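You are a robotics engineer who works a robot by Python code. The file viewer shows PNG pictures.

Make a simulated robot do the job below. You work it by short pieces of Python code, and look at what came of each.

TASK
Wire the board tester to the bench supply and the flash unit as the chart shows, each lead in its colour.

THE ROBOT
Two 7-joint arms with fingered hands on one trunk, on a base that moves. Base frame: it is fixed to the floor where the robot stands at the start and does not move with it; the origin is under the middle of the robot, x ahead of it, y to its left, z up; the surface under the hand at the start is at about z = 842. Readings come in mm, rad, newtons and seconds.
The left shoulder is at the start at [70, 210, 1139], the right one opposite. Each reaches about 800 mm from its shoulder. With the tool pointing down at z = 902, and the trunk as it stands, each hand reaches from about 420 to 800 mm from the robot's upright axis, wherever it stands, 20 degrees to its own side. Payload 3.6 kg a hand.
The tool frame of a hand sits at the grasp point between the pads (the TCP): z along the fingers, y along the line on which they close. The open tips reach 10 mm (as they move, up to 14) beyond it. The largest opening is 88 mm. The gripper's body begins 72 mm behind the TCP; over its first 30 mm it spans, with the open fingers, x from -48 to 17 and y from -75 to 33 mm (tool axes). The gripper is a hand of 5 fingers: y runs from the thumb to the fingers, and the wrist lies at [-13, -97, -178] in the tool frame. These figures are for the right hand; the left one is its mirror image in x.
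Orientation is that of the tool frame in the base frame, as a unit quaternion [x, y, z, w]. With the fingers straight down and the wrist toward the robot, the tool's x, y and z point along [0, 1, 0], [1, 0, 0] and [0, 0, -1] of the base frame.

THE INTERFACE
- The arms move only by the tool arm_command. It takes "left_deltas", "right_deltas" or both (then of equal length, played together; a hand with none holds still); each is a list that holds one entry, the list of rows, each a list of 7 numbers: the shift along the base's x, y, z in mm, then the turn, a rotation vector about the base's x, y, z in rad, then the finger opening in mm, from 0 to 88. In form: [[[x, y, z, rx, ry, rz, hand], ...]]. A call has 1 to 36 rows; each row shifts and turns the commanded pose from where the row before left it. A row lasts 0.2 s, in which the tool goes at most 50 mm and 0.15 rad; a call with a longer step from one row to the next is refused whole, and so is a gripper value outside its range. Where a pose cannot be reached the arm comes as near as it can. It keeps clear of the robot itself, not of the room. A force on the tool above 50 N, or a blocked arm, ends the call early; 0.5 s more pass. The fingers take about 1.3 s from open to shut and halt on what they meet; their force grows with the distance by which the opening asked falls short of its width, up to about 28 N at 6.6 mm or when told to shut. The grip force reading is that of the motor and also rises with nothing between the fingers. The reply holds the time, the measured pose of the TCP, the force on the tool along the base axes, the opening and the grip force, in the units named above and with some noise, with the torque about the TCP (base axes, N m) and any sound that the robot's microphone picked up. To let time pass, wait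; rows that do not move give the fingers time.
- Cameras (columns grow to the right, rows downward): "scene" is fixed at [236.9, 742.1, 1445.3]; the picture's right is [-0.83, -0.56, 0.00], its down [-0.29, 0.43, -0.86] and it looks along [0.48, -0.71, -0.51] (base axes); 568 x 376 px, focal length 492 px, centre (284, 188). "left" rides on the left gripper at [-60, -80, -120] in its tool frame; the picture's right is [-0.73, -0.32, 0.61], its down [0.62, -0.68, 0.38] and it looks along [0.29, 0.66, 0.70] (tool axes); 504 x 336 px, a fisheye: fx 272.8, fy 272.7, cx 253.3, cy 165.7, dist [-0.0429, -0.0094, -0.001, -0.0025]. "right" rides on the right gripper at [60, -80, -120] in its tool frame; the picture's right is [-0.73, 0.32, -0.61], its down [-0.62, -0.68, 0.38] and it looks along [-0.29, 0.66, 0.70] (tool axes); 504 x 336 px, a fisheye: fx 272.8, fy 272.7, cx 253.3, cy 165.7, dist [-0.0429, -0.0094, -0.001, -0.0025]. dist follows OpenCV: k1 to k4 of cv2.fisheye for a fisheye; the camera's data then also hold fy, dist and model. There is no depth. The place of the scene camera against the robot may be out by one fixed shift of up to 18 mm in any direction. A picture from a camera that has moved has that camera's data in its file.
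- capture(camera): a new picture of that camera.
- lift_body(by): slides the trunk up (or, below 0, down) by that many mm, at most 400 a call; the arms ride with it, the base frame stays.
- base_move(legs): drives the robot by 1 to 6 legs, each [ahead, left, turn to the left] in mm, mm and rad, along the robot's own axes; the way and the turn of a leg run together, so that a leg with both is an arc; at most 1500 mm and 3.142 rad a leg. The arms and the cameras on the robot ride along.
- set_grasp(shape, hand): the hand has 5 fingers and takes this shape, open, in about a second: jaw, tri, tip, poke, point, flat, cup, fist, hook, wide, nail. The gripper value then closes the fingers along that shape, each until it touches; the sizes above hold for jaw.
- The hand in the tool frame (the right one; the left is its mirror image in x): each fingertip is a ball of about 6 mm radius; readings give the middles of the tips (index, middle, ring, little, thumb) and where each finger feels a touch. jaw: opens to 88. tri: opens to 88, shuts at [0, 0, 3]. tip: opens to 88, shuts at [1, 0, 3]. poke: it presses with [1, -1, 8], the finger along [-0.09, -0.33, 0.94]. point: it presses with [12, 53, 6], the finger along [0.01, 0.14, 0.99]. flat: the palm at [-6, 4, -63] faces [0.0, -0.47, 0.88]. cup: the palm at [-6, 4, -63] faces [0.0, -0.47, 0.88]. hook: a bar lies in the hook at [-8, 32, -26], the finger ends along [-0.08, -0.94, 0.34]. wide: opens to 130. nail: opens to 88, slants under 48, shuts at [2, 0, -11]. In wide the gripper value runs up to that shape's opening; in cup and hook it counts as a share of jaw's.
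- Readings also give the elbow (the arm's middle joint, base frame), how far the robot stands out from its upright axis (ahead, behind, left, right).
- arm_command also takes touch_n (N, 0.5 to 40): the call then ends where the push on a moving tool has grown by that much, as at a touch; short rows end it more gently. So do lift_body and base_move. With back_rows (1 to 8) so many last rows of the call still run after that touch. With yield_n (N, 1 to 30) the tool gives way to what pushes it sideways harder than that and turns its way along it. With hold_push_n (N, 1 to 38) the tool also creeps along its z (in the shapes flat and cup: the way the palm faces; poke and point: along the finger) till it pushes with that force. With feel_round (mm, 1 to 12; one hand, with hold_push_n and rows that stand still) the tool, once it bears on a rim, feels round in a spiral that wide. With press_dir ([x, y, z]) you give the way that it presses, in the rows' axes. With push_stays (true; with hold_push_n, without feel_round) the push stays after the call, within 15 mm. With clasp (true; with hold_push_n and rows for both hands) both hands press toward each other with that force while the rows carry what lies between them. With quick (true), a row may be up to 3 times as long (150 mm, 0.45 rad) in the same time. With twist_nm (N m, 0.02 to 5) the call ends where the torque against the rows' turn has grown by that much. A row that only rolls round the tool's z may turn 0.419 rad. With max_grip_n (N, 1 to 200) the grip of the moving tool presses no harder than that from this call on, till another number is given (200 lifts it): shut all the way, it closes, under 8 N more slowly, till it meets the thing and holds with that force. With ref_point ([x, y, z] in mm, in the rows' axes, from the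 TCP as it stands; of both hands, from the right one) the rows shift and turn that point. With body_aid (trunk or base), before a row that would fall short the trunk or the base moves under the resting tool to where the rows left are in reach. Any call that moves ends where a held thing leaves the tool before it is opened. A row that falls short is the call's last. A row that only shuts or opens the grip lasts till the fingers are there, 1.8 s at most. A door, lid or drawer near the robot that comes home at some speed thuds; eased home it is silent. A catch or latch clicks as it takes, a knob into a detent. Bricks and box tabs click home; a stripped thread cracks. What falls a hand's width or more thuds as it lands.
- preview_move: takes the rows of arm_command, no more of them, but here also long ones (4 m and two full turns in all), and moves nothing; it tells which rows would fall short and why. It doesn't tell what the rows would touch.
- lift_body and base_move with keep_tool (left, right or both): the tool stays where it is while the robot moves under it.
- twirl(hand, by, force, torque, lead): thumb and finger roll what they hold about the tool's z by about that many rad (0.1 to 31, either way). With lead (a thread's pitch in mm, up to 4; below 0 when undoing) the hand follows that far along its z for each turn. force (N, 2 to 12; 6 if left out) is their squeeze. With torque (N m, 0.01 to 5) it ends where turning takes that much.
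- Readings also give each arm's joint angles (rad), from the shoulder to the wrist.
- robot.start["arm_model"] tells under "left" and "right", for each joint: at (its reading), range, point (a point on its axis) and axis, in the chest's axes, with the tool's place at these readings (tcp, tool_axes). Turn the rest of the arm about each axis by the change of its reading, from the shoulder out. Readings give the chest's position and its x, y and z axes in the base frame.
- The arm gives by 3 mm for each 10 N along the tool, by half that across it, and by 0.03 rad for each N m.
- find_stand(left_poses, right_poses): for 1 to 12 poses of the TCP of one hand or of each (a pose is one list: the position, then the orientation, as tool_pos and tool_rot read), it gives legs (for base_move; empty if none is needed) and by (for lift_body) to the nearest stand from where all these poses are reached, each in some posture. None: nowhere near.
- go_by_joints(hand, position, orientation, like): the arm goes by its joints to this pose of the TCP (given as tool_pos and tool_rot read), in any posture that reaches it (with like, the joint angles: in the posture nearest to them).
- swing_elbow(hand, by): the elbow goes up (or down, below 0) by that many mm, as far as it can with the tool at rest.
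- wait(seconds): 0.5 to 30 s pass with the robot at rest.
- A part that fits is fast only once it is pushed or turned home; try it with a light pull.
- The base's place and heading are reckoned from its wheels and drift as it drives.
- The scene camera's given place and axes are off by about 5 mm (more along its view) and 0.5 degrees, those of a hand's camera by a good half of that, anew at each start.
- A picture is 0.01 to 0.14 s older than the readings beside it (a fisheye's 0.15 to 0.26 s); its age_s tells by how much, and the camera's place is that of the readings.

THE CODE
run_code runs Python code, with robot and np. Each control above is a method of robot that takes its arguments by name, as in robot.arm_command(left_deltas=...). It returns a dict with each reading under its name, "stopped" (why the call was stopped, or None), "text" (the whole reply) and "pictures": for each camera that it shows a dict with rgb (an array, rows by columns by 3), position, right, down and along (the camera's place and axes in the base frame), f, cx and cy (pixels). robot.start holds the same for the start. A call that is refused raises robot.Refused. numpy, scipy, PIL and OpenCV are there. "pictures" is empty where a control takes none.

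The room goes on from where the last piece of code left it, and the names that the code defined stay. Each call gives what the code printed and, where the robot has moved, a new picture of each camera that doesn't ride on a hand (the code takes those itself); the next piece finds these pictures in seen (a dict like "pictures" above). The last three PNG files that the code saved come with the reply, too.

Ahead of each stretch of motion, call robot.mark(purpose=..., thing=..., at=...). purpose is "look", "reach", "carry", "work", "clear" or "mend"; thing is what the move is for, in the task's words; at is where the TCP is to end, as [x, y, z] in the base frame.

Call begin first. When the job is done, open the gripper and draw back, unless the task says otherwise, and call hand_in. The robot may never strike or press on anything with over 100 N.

Request:
begin()

```text
The code runs in /workdir/runs/start0.
time_s: 0.0
left_tool_pos: [477.7, 308.7, 1133.1]
left_tool_rot: [0.707, 0.707, -0.001, 0.001]
left_ft_force: [0.3, -0.1, -0.5]
left_wrist_torque: [0.02, -0.01, 0.02]
left_opening: 87.5
left_grip_force: 0.2
left_shape: jaw
left_fingertips: [[-5.3, 49.6, 2.3], [9.3, 49.8, 2.5], [23.1, 49.6, -0.6], [35.9, 48.1, -15.8], [-0.3, -49.8, 1.2]]
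left_joint angles: [-0.134, 2.157, 0.391, 2.011, 1.78, -0.986, 0.714]
left_elbow: [122.1, 460.7, 1312.5]
right_tool_pos: [560.4, -97.6, 1158.8]
right_tool_rot: [0.707, 0.707, 0.0, -0.001]
right_ft_force: [0.4, 0.4, -0.2]
right_wrist_torque: [0.04, 0.02, 0.01]
right_opening: 87.5
right_grip_force: 0.0
right_shape: jaw
right_fingertips: [[5.1, 49.0, 1.4], [-8.6, 49.9, 3.7], [-22.5, 50.0, 0.3], [-36.7, 48.0, -15.5], [0.1, -49.9, 1.4]]
right_joint angles: [2.126, 0.569, -1.688, 1.649, 1.478, -1.412, 1.093]
right_elbow: [306.0, -350.6, 1280.0]
trunk travel left (down, up): [-675.0, 265.0]
robot x, y, heading: [-2.8, 1.5, -0.003]
stands out: [624.0, 267.0, 539.0, 418.0]
chest position: [3.7, 0.7, 1139.5]
chest axes: [[1.0, 0.0, -0.0025], [0.0, 1.0, -0.0007], [0.0025, 0.0007, 1.0]]
at 0 s; pictures: scene
```

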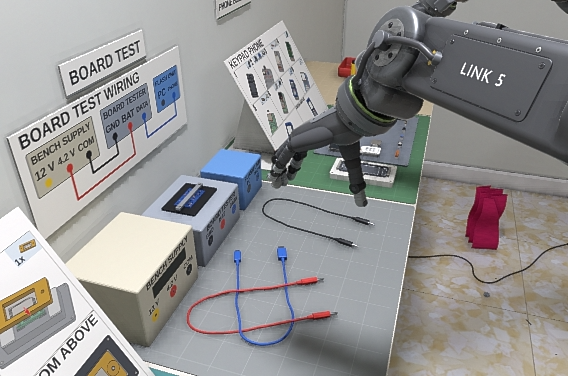

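```python
from PIL import Image
import cv2, json
print(robot.start.keys())
print(json.dumps(robot.start['arm_model'],default=lambda o: np.array(o).tolist()))
P={}
for c in ['scene','left','right']:
    r=robot.capture(camera=c)
    p=r['pictures'][c]
    P[c]=p
    print(c,{k:v for k,v in p.items() if k!='rgb'})
    im=Image.fromarray(p['rgb'])
    im.resize((im.width*3,im.height*3),Image.LANCZOS).save(f'{c}0.png')
```

```text
dict_keys(['stopped', 'text', 'time_s', 'left_tool_pos', 'left_tool_rot', 'left_ft_force', 'left_wrist_torque', 'left_opening', 'left_grip_force', 'left_shape', 'left_fingertips', 'left_joint angles', 'left_elbow', 'right_tool_pos', 'right_tool_rot', 'right_ft_force', 'right_wrist_torque', 'right_opening', 'right_grip_force', 'right_shape', 'right_fingertips', 'right_joint angles', 'right_elbow', 'trunk travel left (down, up)', 'robot x, y, heading', 'stands out', 'chest position', 'chest axes', 'pictures', 'arm_model'])
{"left": {"at": [-0.13439, 2.1567, 0.3913, 2.01062, 1.78111, -0.98541, 0.71384], "range": [[-1.15192, 2.96706], [-0.40143, 2.56563], [-2.56563, 2.56563], [0.03491, 2.51327], [-2.86234, 2.86234], [-1.41372, 1.41372], [-3.00197, 3.00197]], "point": [[67.1, 141.5, 0.4], [67.1, 209.5, 0.5], [73.8, 286.1, 51.0], [117.3, 458.8, 174.4], [209.0, 427.3, 185.8], [374.6, 319.3, 174.2], [407.9, 319.3, 130.4]], "axis": [[0.0, -1.0, -0.0007], [0.9913, 0.0001, -0.1314], [-0.0727, -0.8329, -0.5487], [0.2768, 0.5117, -0.8133], [-0.836, 0.5456, 0.0587], [-0.5211, -0.7559, -0.3963], [-0.6051, -0.0002, 0.7961]], "slides": [false, false, false, false, false, false, false], "tcp": [472.2, 306.7, -3.2], "tool_axes": [[-0.0001, 1.0, 0.0002], [1.0, 0.0001, 0.0042], [0.0042, 0.0002, -1.0]]}, "right": {"at": [2.12599, 0.56968, -1.68738, 1.64881, 1.47899, -1.41215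, 1.09188], "range": [[-1.15192, 2.96706], [-0.40143, 2.56563], [-2.56563, 2.56563], [0.03491, 2.51327], [-2.86234, 2.86234], [-1.41372, 1.41372], [-3.00197, 3.00197]], "point": [[67.2, -143.2, 0.2], [67.2, -211.1, 0.2], [132.9, -260.8, 41.1], [301.3, -352.3, 142.1], [366.0, -284.5, 169.5], [456.9, -111.1, 199.2], [490.2, -111.1, 155.4]], "axis": [[0.0, -1.0, -0.0007], [0.5292, 0.0006, -0.8485], [0.7145, -0.5397, 0.4452], [-0.4723, 0.0974, 0.876], [0.4589, 0.8757, 0.1501], [0.706, -0.462, 0.5367], [0.6051, -0.0002, -0.7961]], "slides": [false, false, false, false, false, false, false], "tcp": [554.5, -98.5, 21.8], "tool_axes": [[0.0013, 1.0, 0.0007], [1.0, -0.0013, 0.0041], [0.0041, 0.0006, -1.0]]}}
scene {'position': array([ 236.9,  742.1, 1445.3]), 'right': array([-0.8271, -0.5621,  0.    ]), 'down': array([-0.2894,  0.4258, -0.8573]), 'along': array([ 0.4819, -0.7091, -0.5148]), 'f': 492.2, 'cx': 284.0, 'cy': 188.0, 'age_s': 0.048}
left {'position': array([ 398.4,  246.8, 1254. ]), 'right': array([-0.3241, -0.7264, -0.6061]), 'down': array([-0.681 ,  0.6239, -0.3836]), 'along': array([ 0.6568,  0.2884, -0.6968]), 'f': 272.8, 'cx': 253.3, 'cy': 165.7, 'fy': 272.7, 'dist': array([-0.0429, -0.0094, -0.001 , -0.0025]), 'model': 'fisheye', 'age_s': 0.243}
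right {'position': array([ 481.1,  -37.4, 1278.8]), 'right': array([ 0.3232, -0.7265,  0.6065]), 'down': array([-0.6827, -0.6228, -0.3823]), 'along': array([ 0.6554, -0.2905, -0.6972]), 'f': 272.8, 'cx': 253.3, 'cy': 165.7, 'fy': 272.7, 'dist': array([-0.0429, -0.0094, -0.001 , -0.0025]), 'model': 'fisheye', 'age_s': 0.237}
at 0 s; pictures: scene0.png, left0.png, right0.png
```

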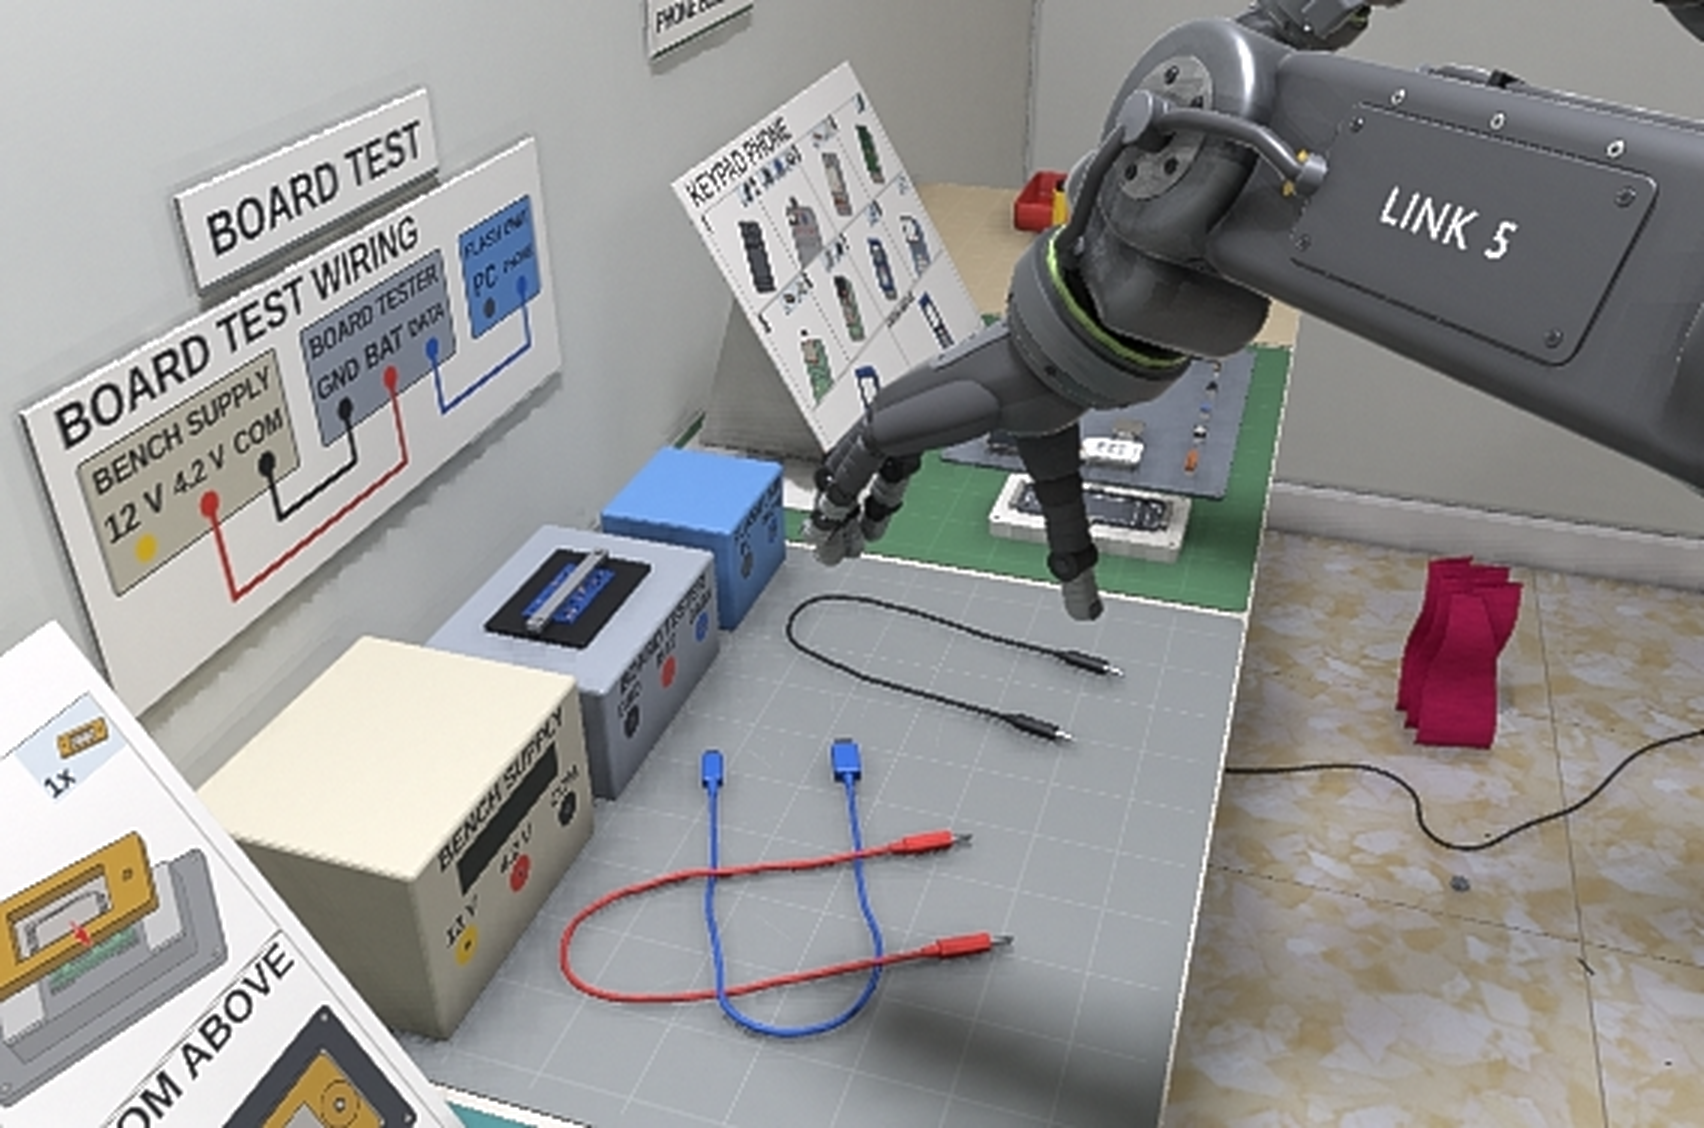

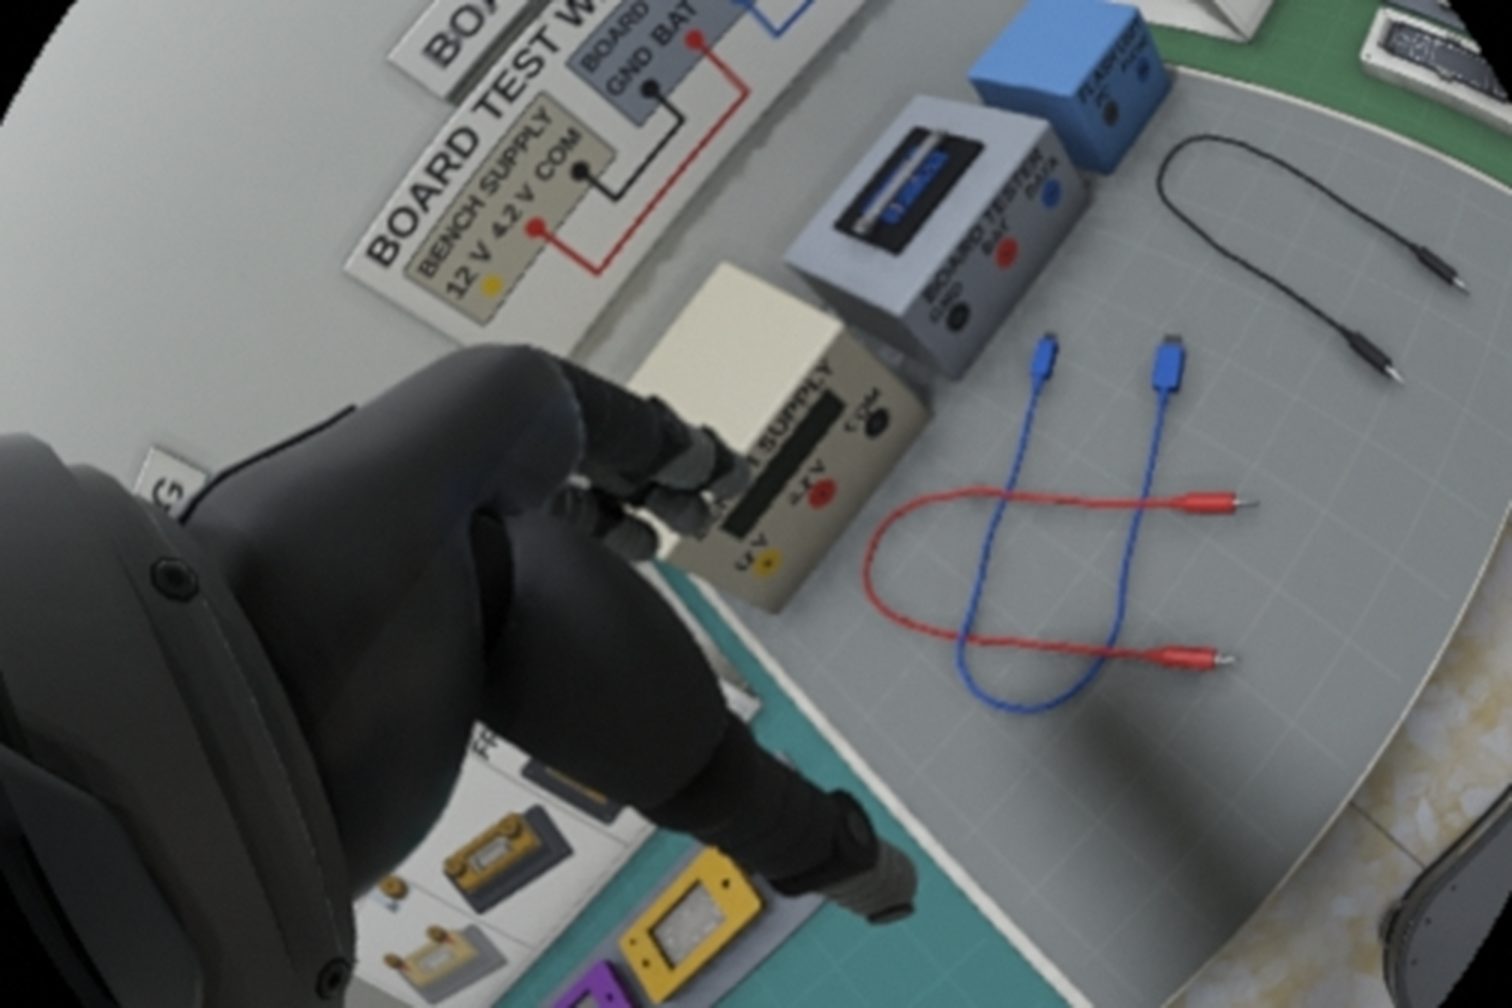

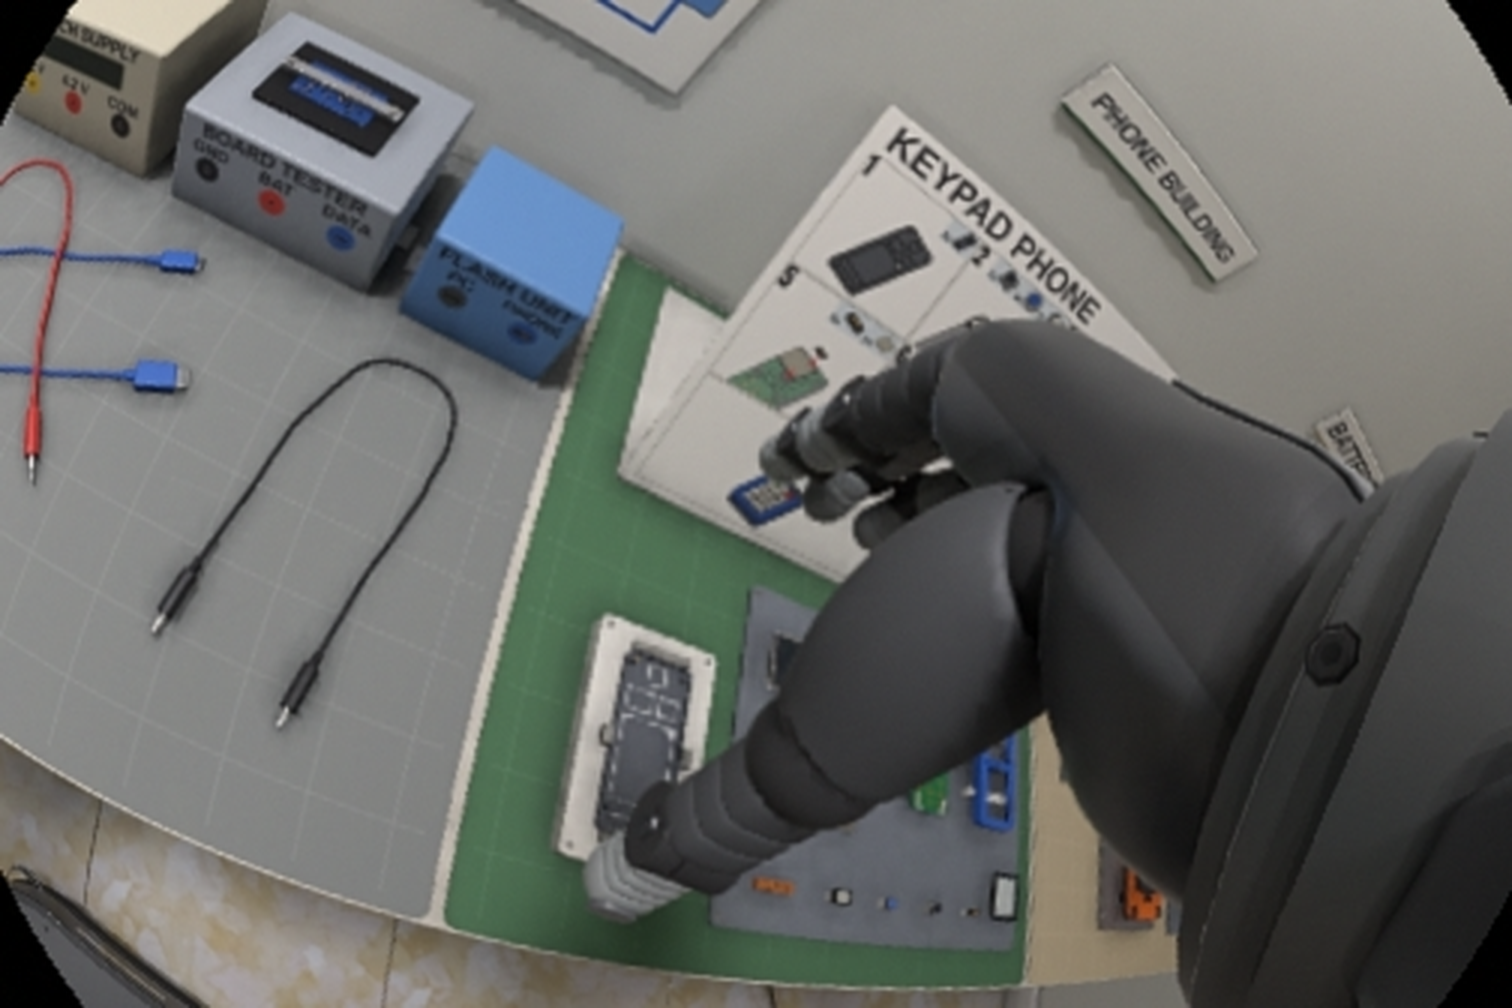

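```python
from scipy.spatial.transform import Rotation as Rot
from scipy.optimize import least_squares
np.set_printoptions(precision=2,suppress=True,linewidth=160)
def cap(c,n=6):
    ps=[robot.capture(camera=c)['pictures'][c] for i in range(n)]
    p=dict(ps[-1])
    p['rgb']=np.mean([q['rgb'].astype(float) for q in ps],0)
    for k in ['position','right','down','along']:
        p[k]=np.mean([q[k] for q in ps],0)
    return p
def camR(p):
    M=np.array([p['right'],p['down'],p['along']]).T
    u,s,vt=np.linalg.svd(M); return u@vt
def ray(p,u,v):
    x=(u-p['cx'])/p['f']; y=(v-p['cy'])/p.get('fy',p['f'])
    if p.get('model')=='fisheye':
        rd=np.hypot(x,y); th=rd; k=p['dist']
        for i in range(30):
            f=th*(1+k[0]*th**2+k[1]*th**4+k[2]*th**6+k[3]*th**8)-rd
            df=1+3*k[0]*th**2+5*k[1]*th**4+7*k[2]*th**6+9*k[3]*th**8
            th-=f/df
        s=np.sin(th)/max(rd,1e-9)
        d=np.array([x*s,y*s,np.cos(th)])
    else:
        d=np.array([x,y,1.]); d/=np.linalg.norm(d)
    return camR(p)@d
def proj(p,X):
    X=np.asarray(X,float)
    d=(X-p['position'])@camR(p)
    if p.get('model')=='fisheye':
        r=np.hypot(d[...,0],d[...,1]); th=np.arctan2(r,d[...,2]); k=p['dist']
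        rd=th*(1+k[0]*th**2+k[1]*th**4+k[2]*th**6+k[3]*th**8)
        s=rd/np.maximum(r,1e-9)
        return np.stack([p['cx']+p['f']*d[...,0]*s,p['cy']+p['fy']*d[...,1]*s],-1)
    return np.stack([p['cx']+p['f']*d[...,0]/d[...,2],p['cy']+p['f']*d[...,1]/d[...,2]],-1)
def onz(p,u,v,z):
    d=ray(p,u,v); return p['position']+d*(z-p['position'][2])/d[2]
def tri(obs):
    A=np.zeros((3,3));b=np.zeros(3)
    for p,u,v in obs:
        d=ray(p,u,v);M=np.eye(3)-np.outer(d,d);A+=M;b+=M@p['position']
    X=np.linalg.solve(A,b)
    return X,[proj(p,X)-np.array([u,v]) for p,u,v in obs]
from PIL import ImageDraw
def crop(p,u0,v0,u1,v1,s=10,name=None,grid=10,gamma=1.0,pts=None):
    a=np.clip(p['rgb'],0,255).astype(np.float32)
    a=255*(a/255)**gamma
    a=cv2.resize(a[v0:v1,u0:u1],None,fx=s,fy=s,interpolation=cv2.INTER_CUBIC)
    im=Image.fromarray(np.clip(a,0,255).astype(np.uint8)); d=ImageDraw.Draw(im)
    if grid:
        for u in range((u0//grid+1)*grid,u1,grid):
            x=(u-u0+.5)*s; d.line([x,0,x,8],fill='yellow'); d.text((x-8,9),str(u),fill='yellow')
        for v in range((v0//grid+1)*grid,v1,grid):
            y=(v-v0+.5)*s; d.line([0,y,8,y],fill='yellow'); d.text((10,y-5),str(v),fill='yellow')
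    if pts is not None:
        for q in pts:
            x=(q[0]-u0+.5)*s;y=(q[1]-v0+.5)*s
            d.line([x-4,y,x+4,y],fill='lime');d.line([x,y-4,x,y+4],fill='lime')
    if name: im.save(name)
    return im
def rect(p,O,ex,ey,w,h,s=4,name=None,gamma=1.0,grid=10,pts=None):
    # rectified view of plane: O top-left, ex right, ey down (mm)
    O=np.array(O,float);ex=np.array(ex,float);ey=np.array(ey,float)
    I,J=np.meshgrid((np.arange(int(w*s))+.5)/s,(np.arange(int(h*s))+.5)/s)
    uv=proj(p,O+I[...,None]*ex+J[...,None]*ey).astype(np.float32)
    a=cv2.remap(np.asarray(p['rgb'],np.float32),uv[...,0],uv[...,1],cv2.INTER_CUBIC)
    a=255*(np.clip(a,0,255)/255)**gamma
    im=Image.fromarray(a.astype(np.uint8)); d=ImageDraw.Draw(im)
    if grid:
        ix=np.argmax(abs(ex));iy=np.argmax(abs(ey))
        for t in np.arange(0,w,grid):
            d.line([t*s,0,t*s,8],fill='yellow'); d.text((t*s-8,9),'%.0f'%(O+t*ex)[ix],fill='yellow')
        for t in np.arange(0,h,grid):
            d.line([0,t*s,8,t*s],fill='yellow'); d.text((10,t*s-5),'%.0f'%(O+t*ey)[iy],fill='yellow')
    if pts is not None:
        for q in pts:
            x=(np.array(q)-O)@ex*s;y=(np.array(q)-O)@ey*s
            d.line([x-4,y,x+4,y],fill='lime');d.line([x,y-4,x,y+4],fill='lime')
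    if name: im.save(name)
    return im
S0=cap('scene',12);L0=cap('left',12);R0=cap('right',12)
crop(R0,0,10,200,140,8,'a.png',gamma=0.7)
crop(L0,240,0,430,240,6,'b.png',gamma=0.7)
crop(S0,140,140,380,350,6,'c.png',gamma=0.8)
```

```text
at 0 s; pictures: a.png, b.png, c.png
```

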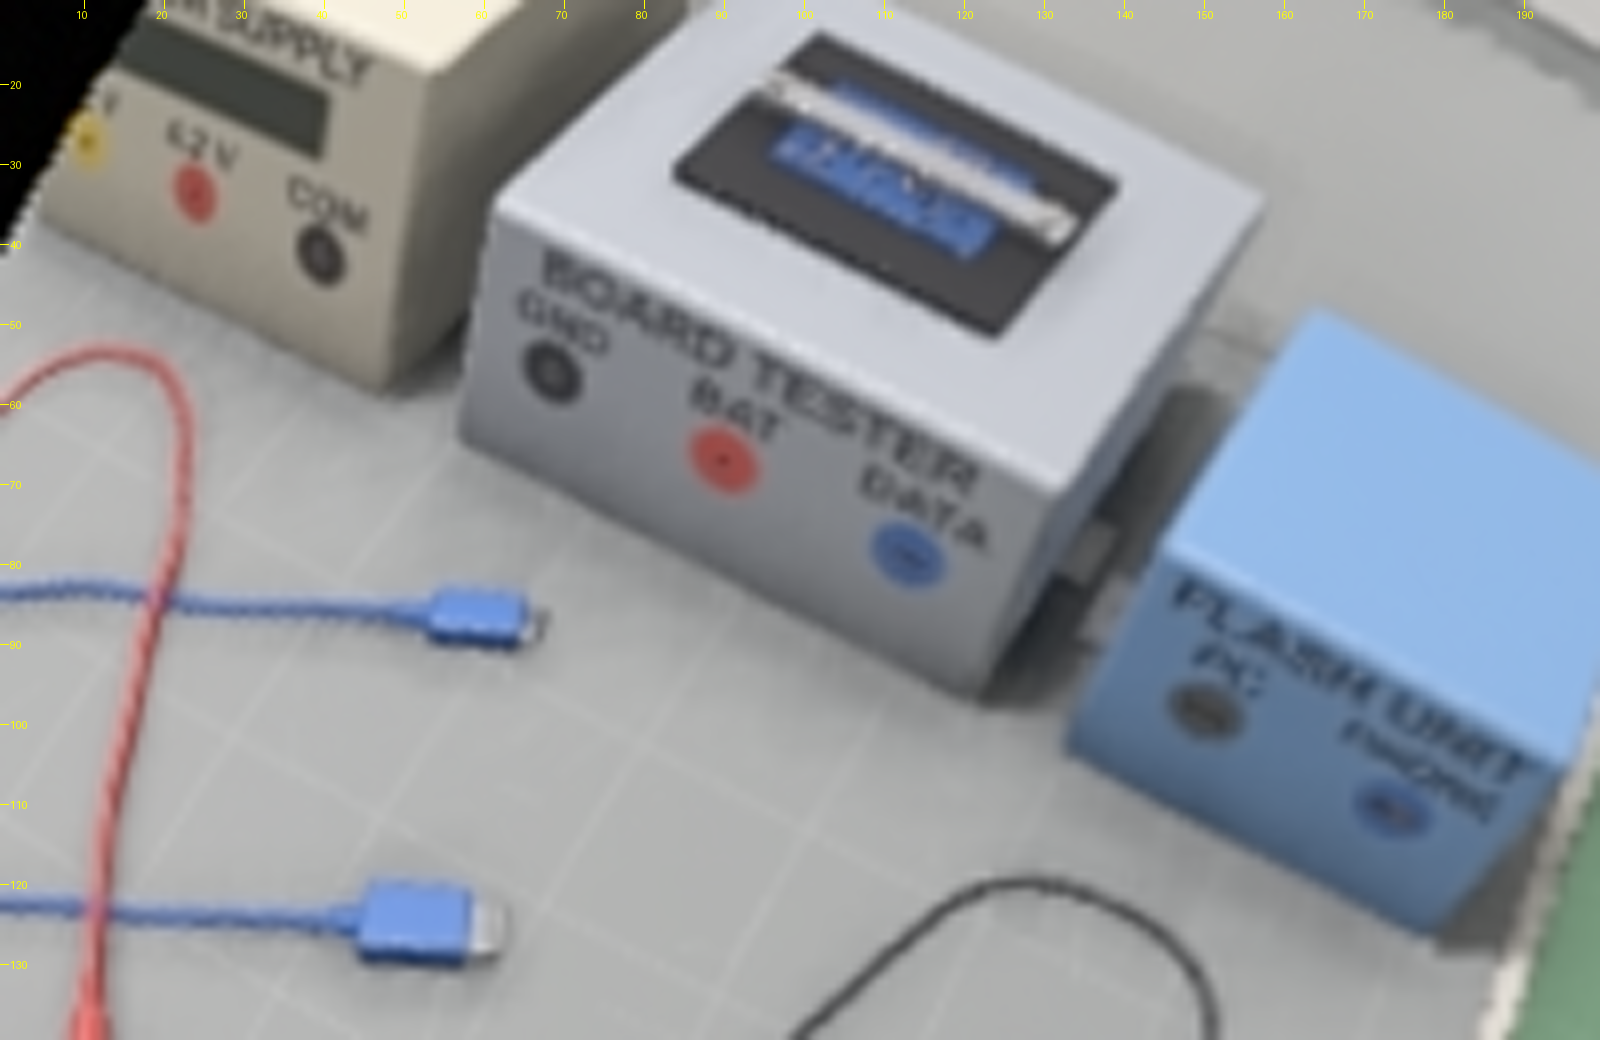

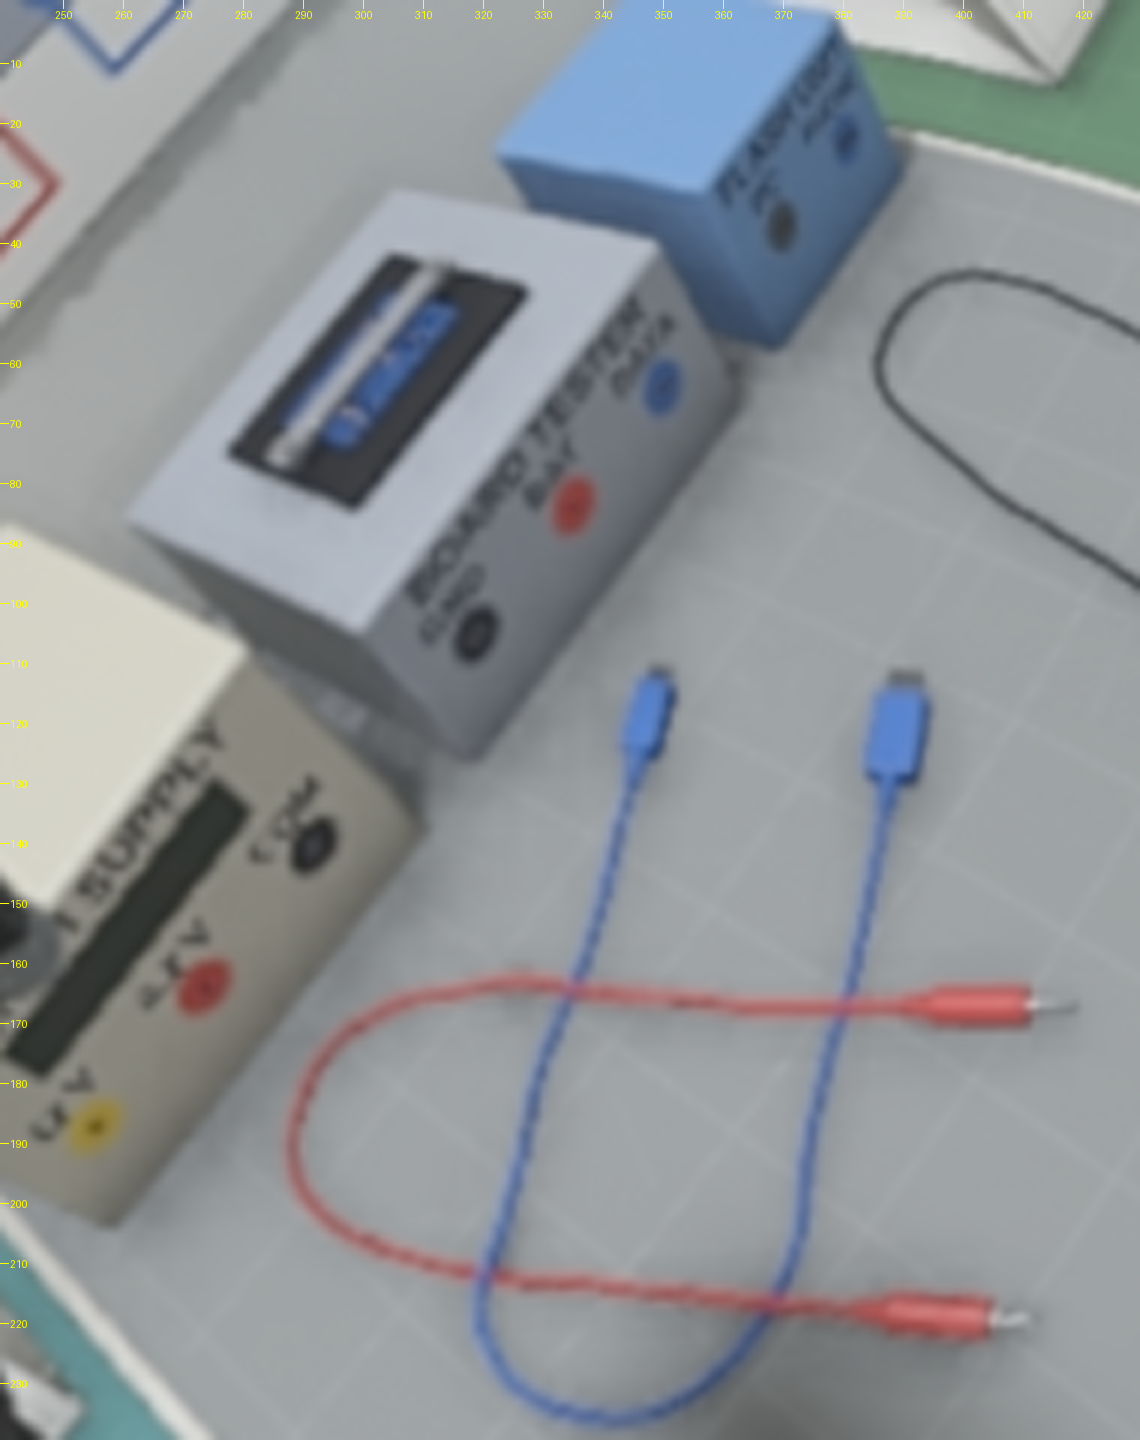

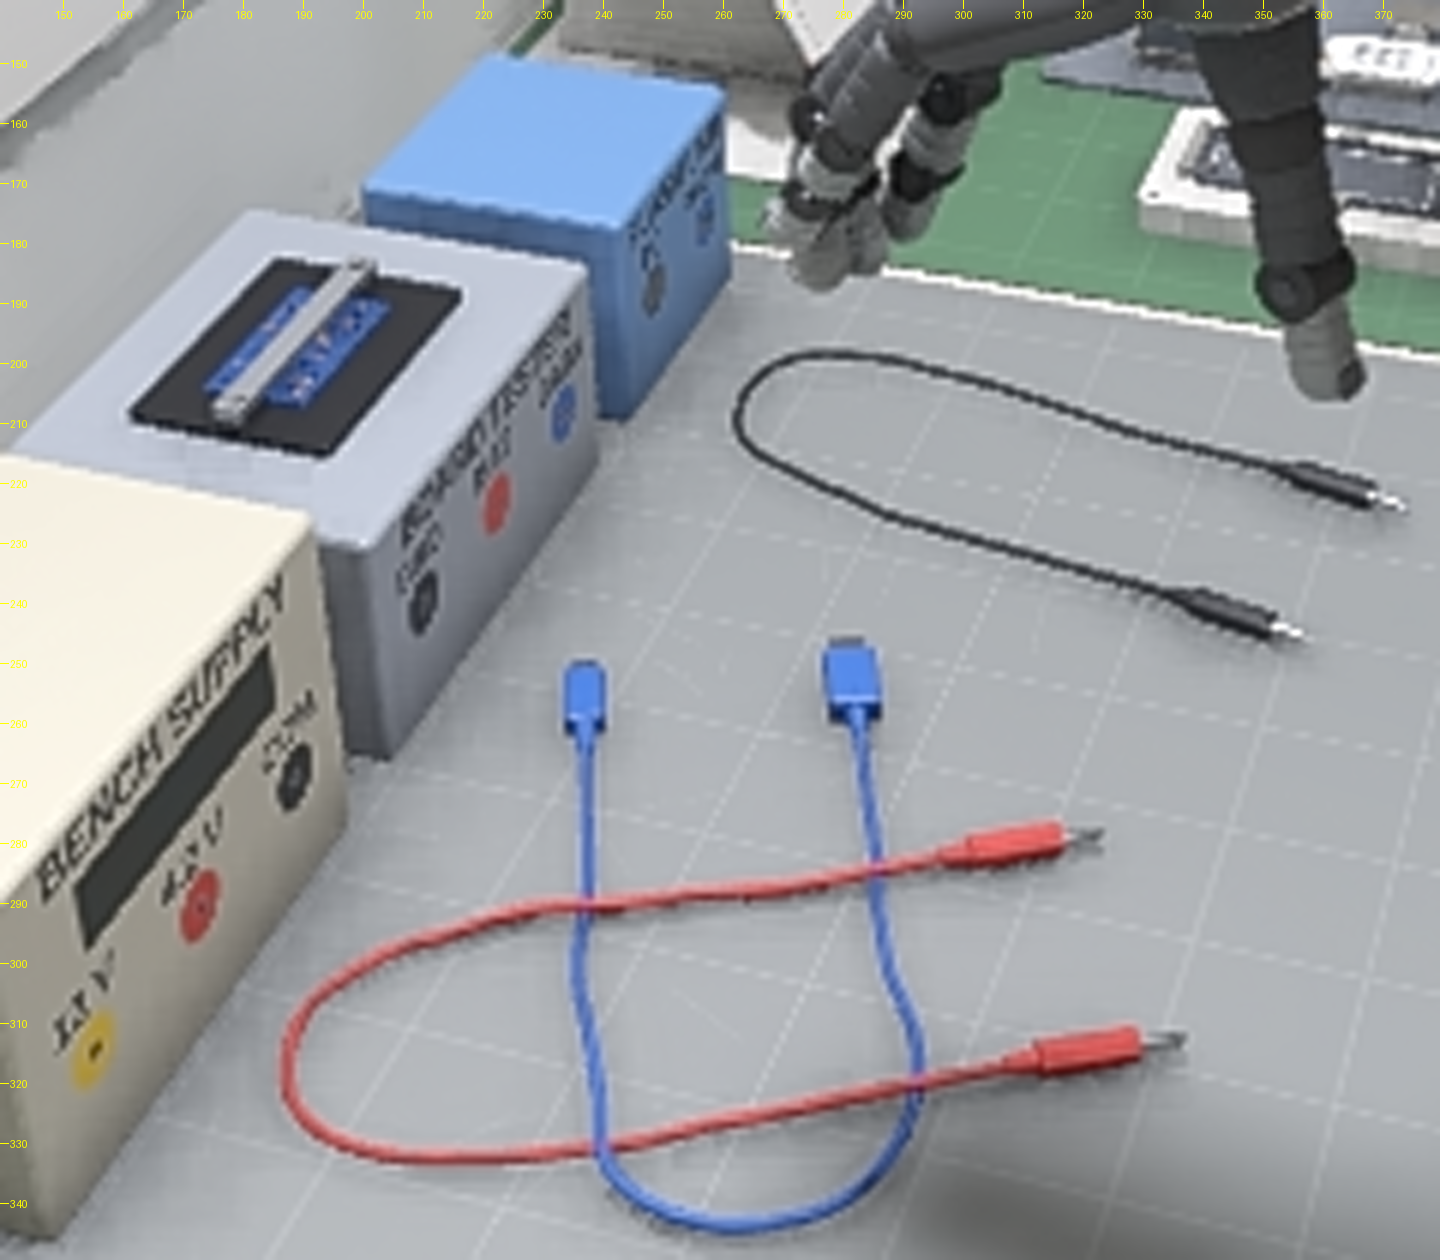

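```python
obs={
'12V':[(10.4,27.1),(255.5,187.3),(155.2,314.5)],
'4.2':[(23.75,33.6),(273.7,164),(172.8,290.5)],
'COM':[(39.6,41.5),(291.8,140.3),(188.5,268.8)],
'GND':[(68.5,55.9),(318.8,105.2),(210,240)],
'BAT':[(90,67),(335.2,83.8),(222.2,223.3)],
'DATA':[(113,78.75),(349.8,64.2),(233.3,208.5)],
'PC':[(150.25,98.25),(369.8,37.3),(248.3,187.2)],
'PHONE':[(173.5,110.4),(380.5,22.7),(257,176.2)],
'bluS':[(59.5,86),(347.7,118.5),(237,255)],
'bluL':[(51.5,124),(389,121),(281.5,252)],
}
for k,o in obs.items():
    X,e=tri([(R0,*o[0]),(L0,*o[1])]); X3,e3=tri([(R0,*o[0]),(L0,*o[1]),(S0,*o[2])])
    print(k,X,np.array(e).ravel(),X3,np.array(e3).ravel())
ims=[rect(p,[850,450,845],[0,-1,0],[-1,0,0],650,520,2,grid=50) for p in (S0,L0,R0)]
for i,im in enumerate(ims): im.save(f't{i}.png')
```

```text
12V [698.72 412.84 889.32] [-0.25  0.51 -0.51 -0.36] [695.96 407.52 897.26] [-0.21 -0.61 -0.51 -2.45  1.45  2.79]
4.2 [714.23 360.92 888.71] [-0.25  0.52 -0.51 -0.36] [710.9  355.93 897.47] [-0.27 -0.77 -0.45 -2.76  1.38  2.98]
COM [730.22 308.9  887.82] [-0.21  0.43 -0.41 -0.28] [726.08 304.19 897.76] [-0.29 -1.08 -0.28 -3.05  1.32  3.25]
GND [754.45 228.81 886.61] [-0.27  0.56 -0.51 -0.36] [748.78 224.97 898.15] [-0.52 -1.16 -0.2  -3.51  1.03  3.41]
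BAT [770.25 176.31 885.5 ] [-0.29  0.61 -0.54 -0.37] [763.64 173.3  898.28] [-0.55 -1.32 -0.23 -3.79  1.01  3.68]
DATA [786.59 124.53 884.22] [-0.31  0.64 -0.55 -0.38] [778.42 122.5  898.4 ] [-0.67 -1.35 -0.11 -3.95  0.76  3.74]
PC [810.67  44.02 883.14] [-0.33  0.68 -0.56 -0.39] [800.7   44.19 899.72] [-0.53 -1.67 -0.31 -4.27  0.91  4.29]
PHONE [824.71  -5.57 883.57] [-0.36  0.75 -0.61 -0.42] [814.07  -3.84 900.08] [-0.55 -1.42 -0.38 -4.01  0.72  4.01]
bluS [714.48 203.09 851.59] [-0.34  0.75 -0.67 -0.48] [708.82 199.47 865.02] [-0.89 -0.95 -0.08 -3.79  0.9   3.18]
bluL [649.14 151.04 853.53] [-0.2   0.48 -0.41 -0.29] [644.53 148.5  867.68] [-1.1  -1.24  0.49 -3.98  0.62  2.99]
at 0 s; pictures: t0.png, t1.png, t2.png
```

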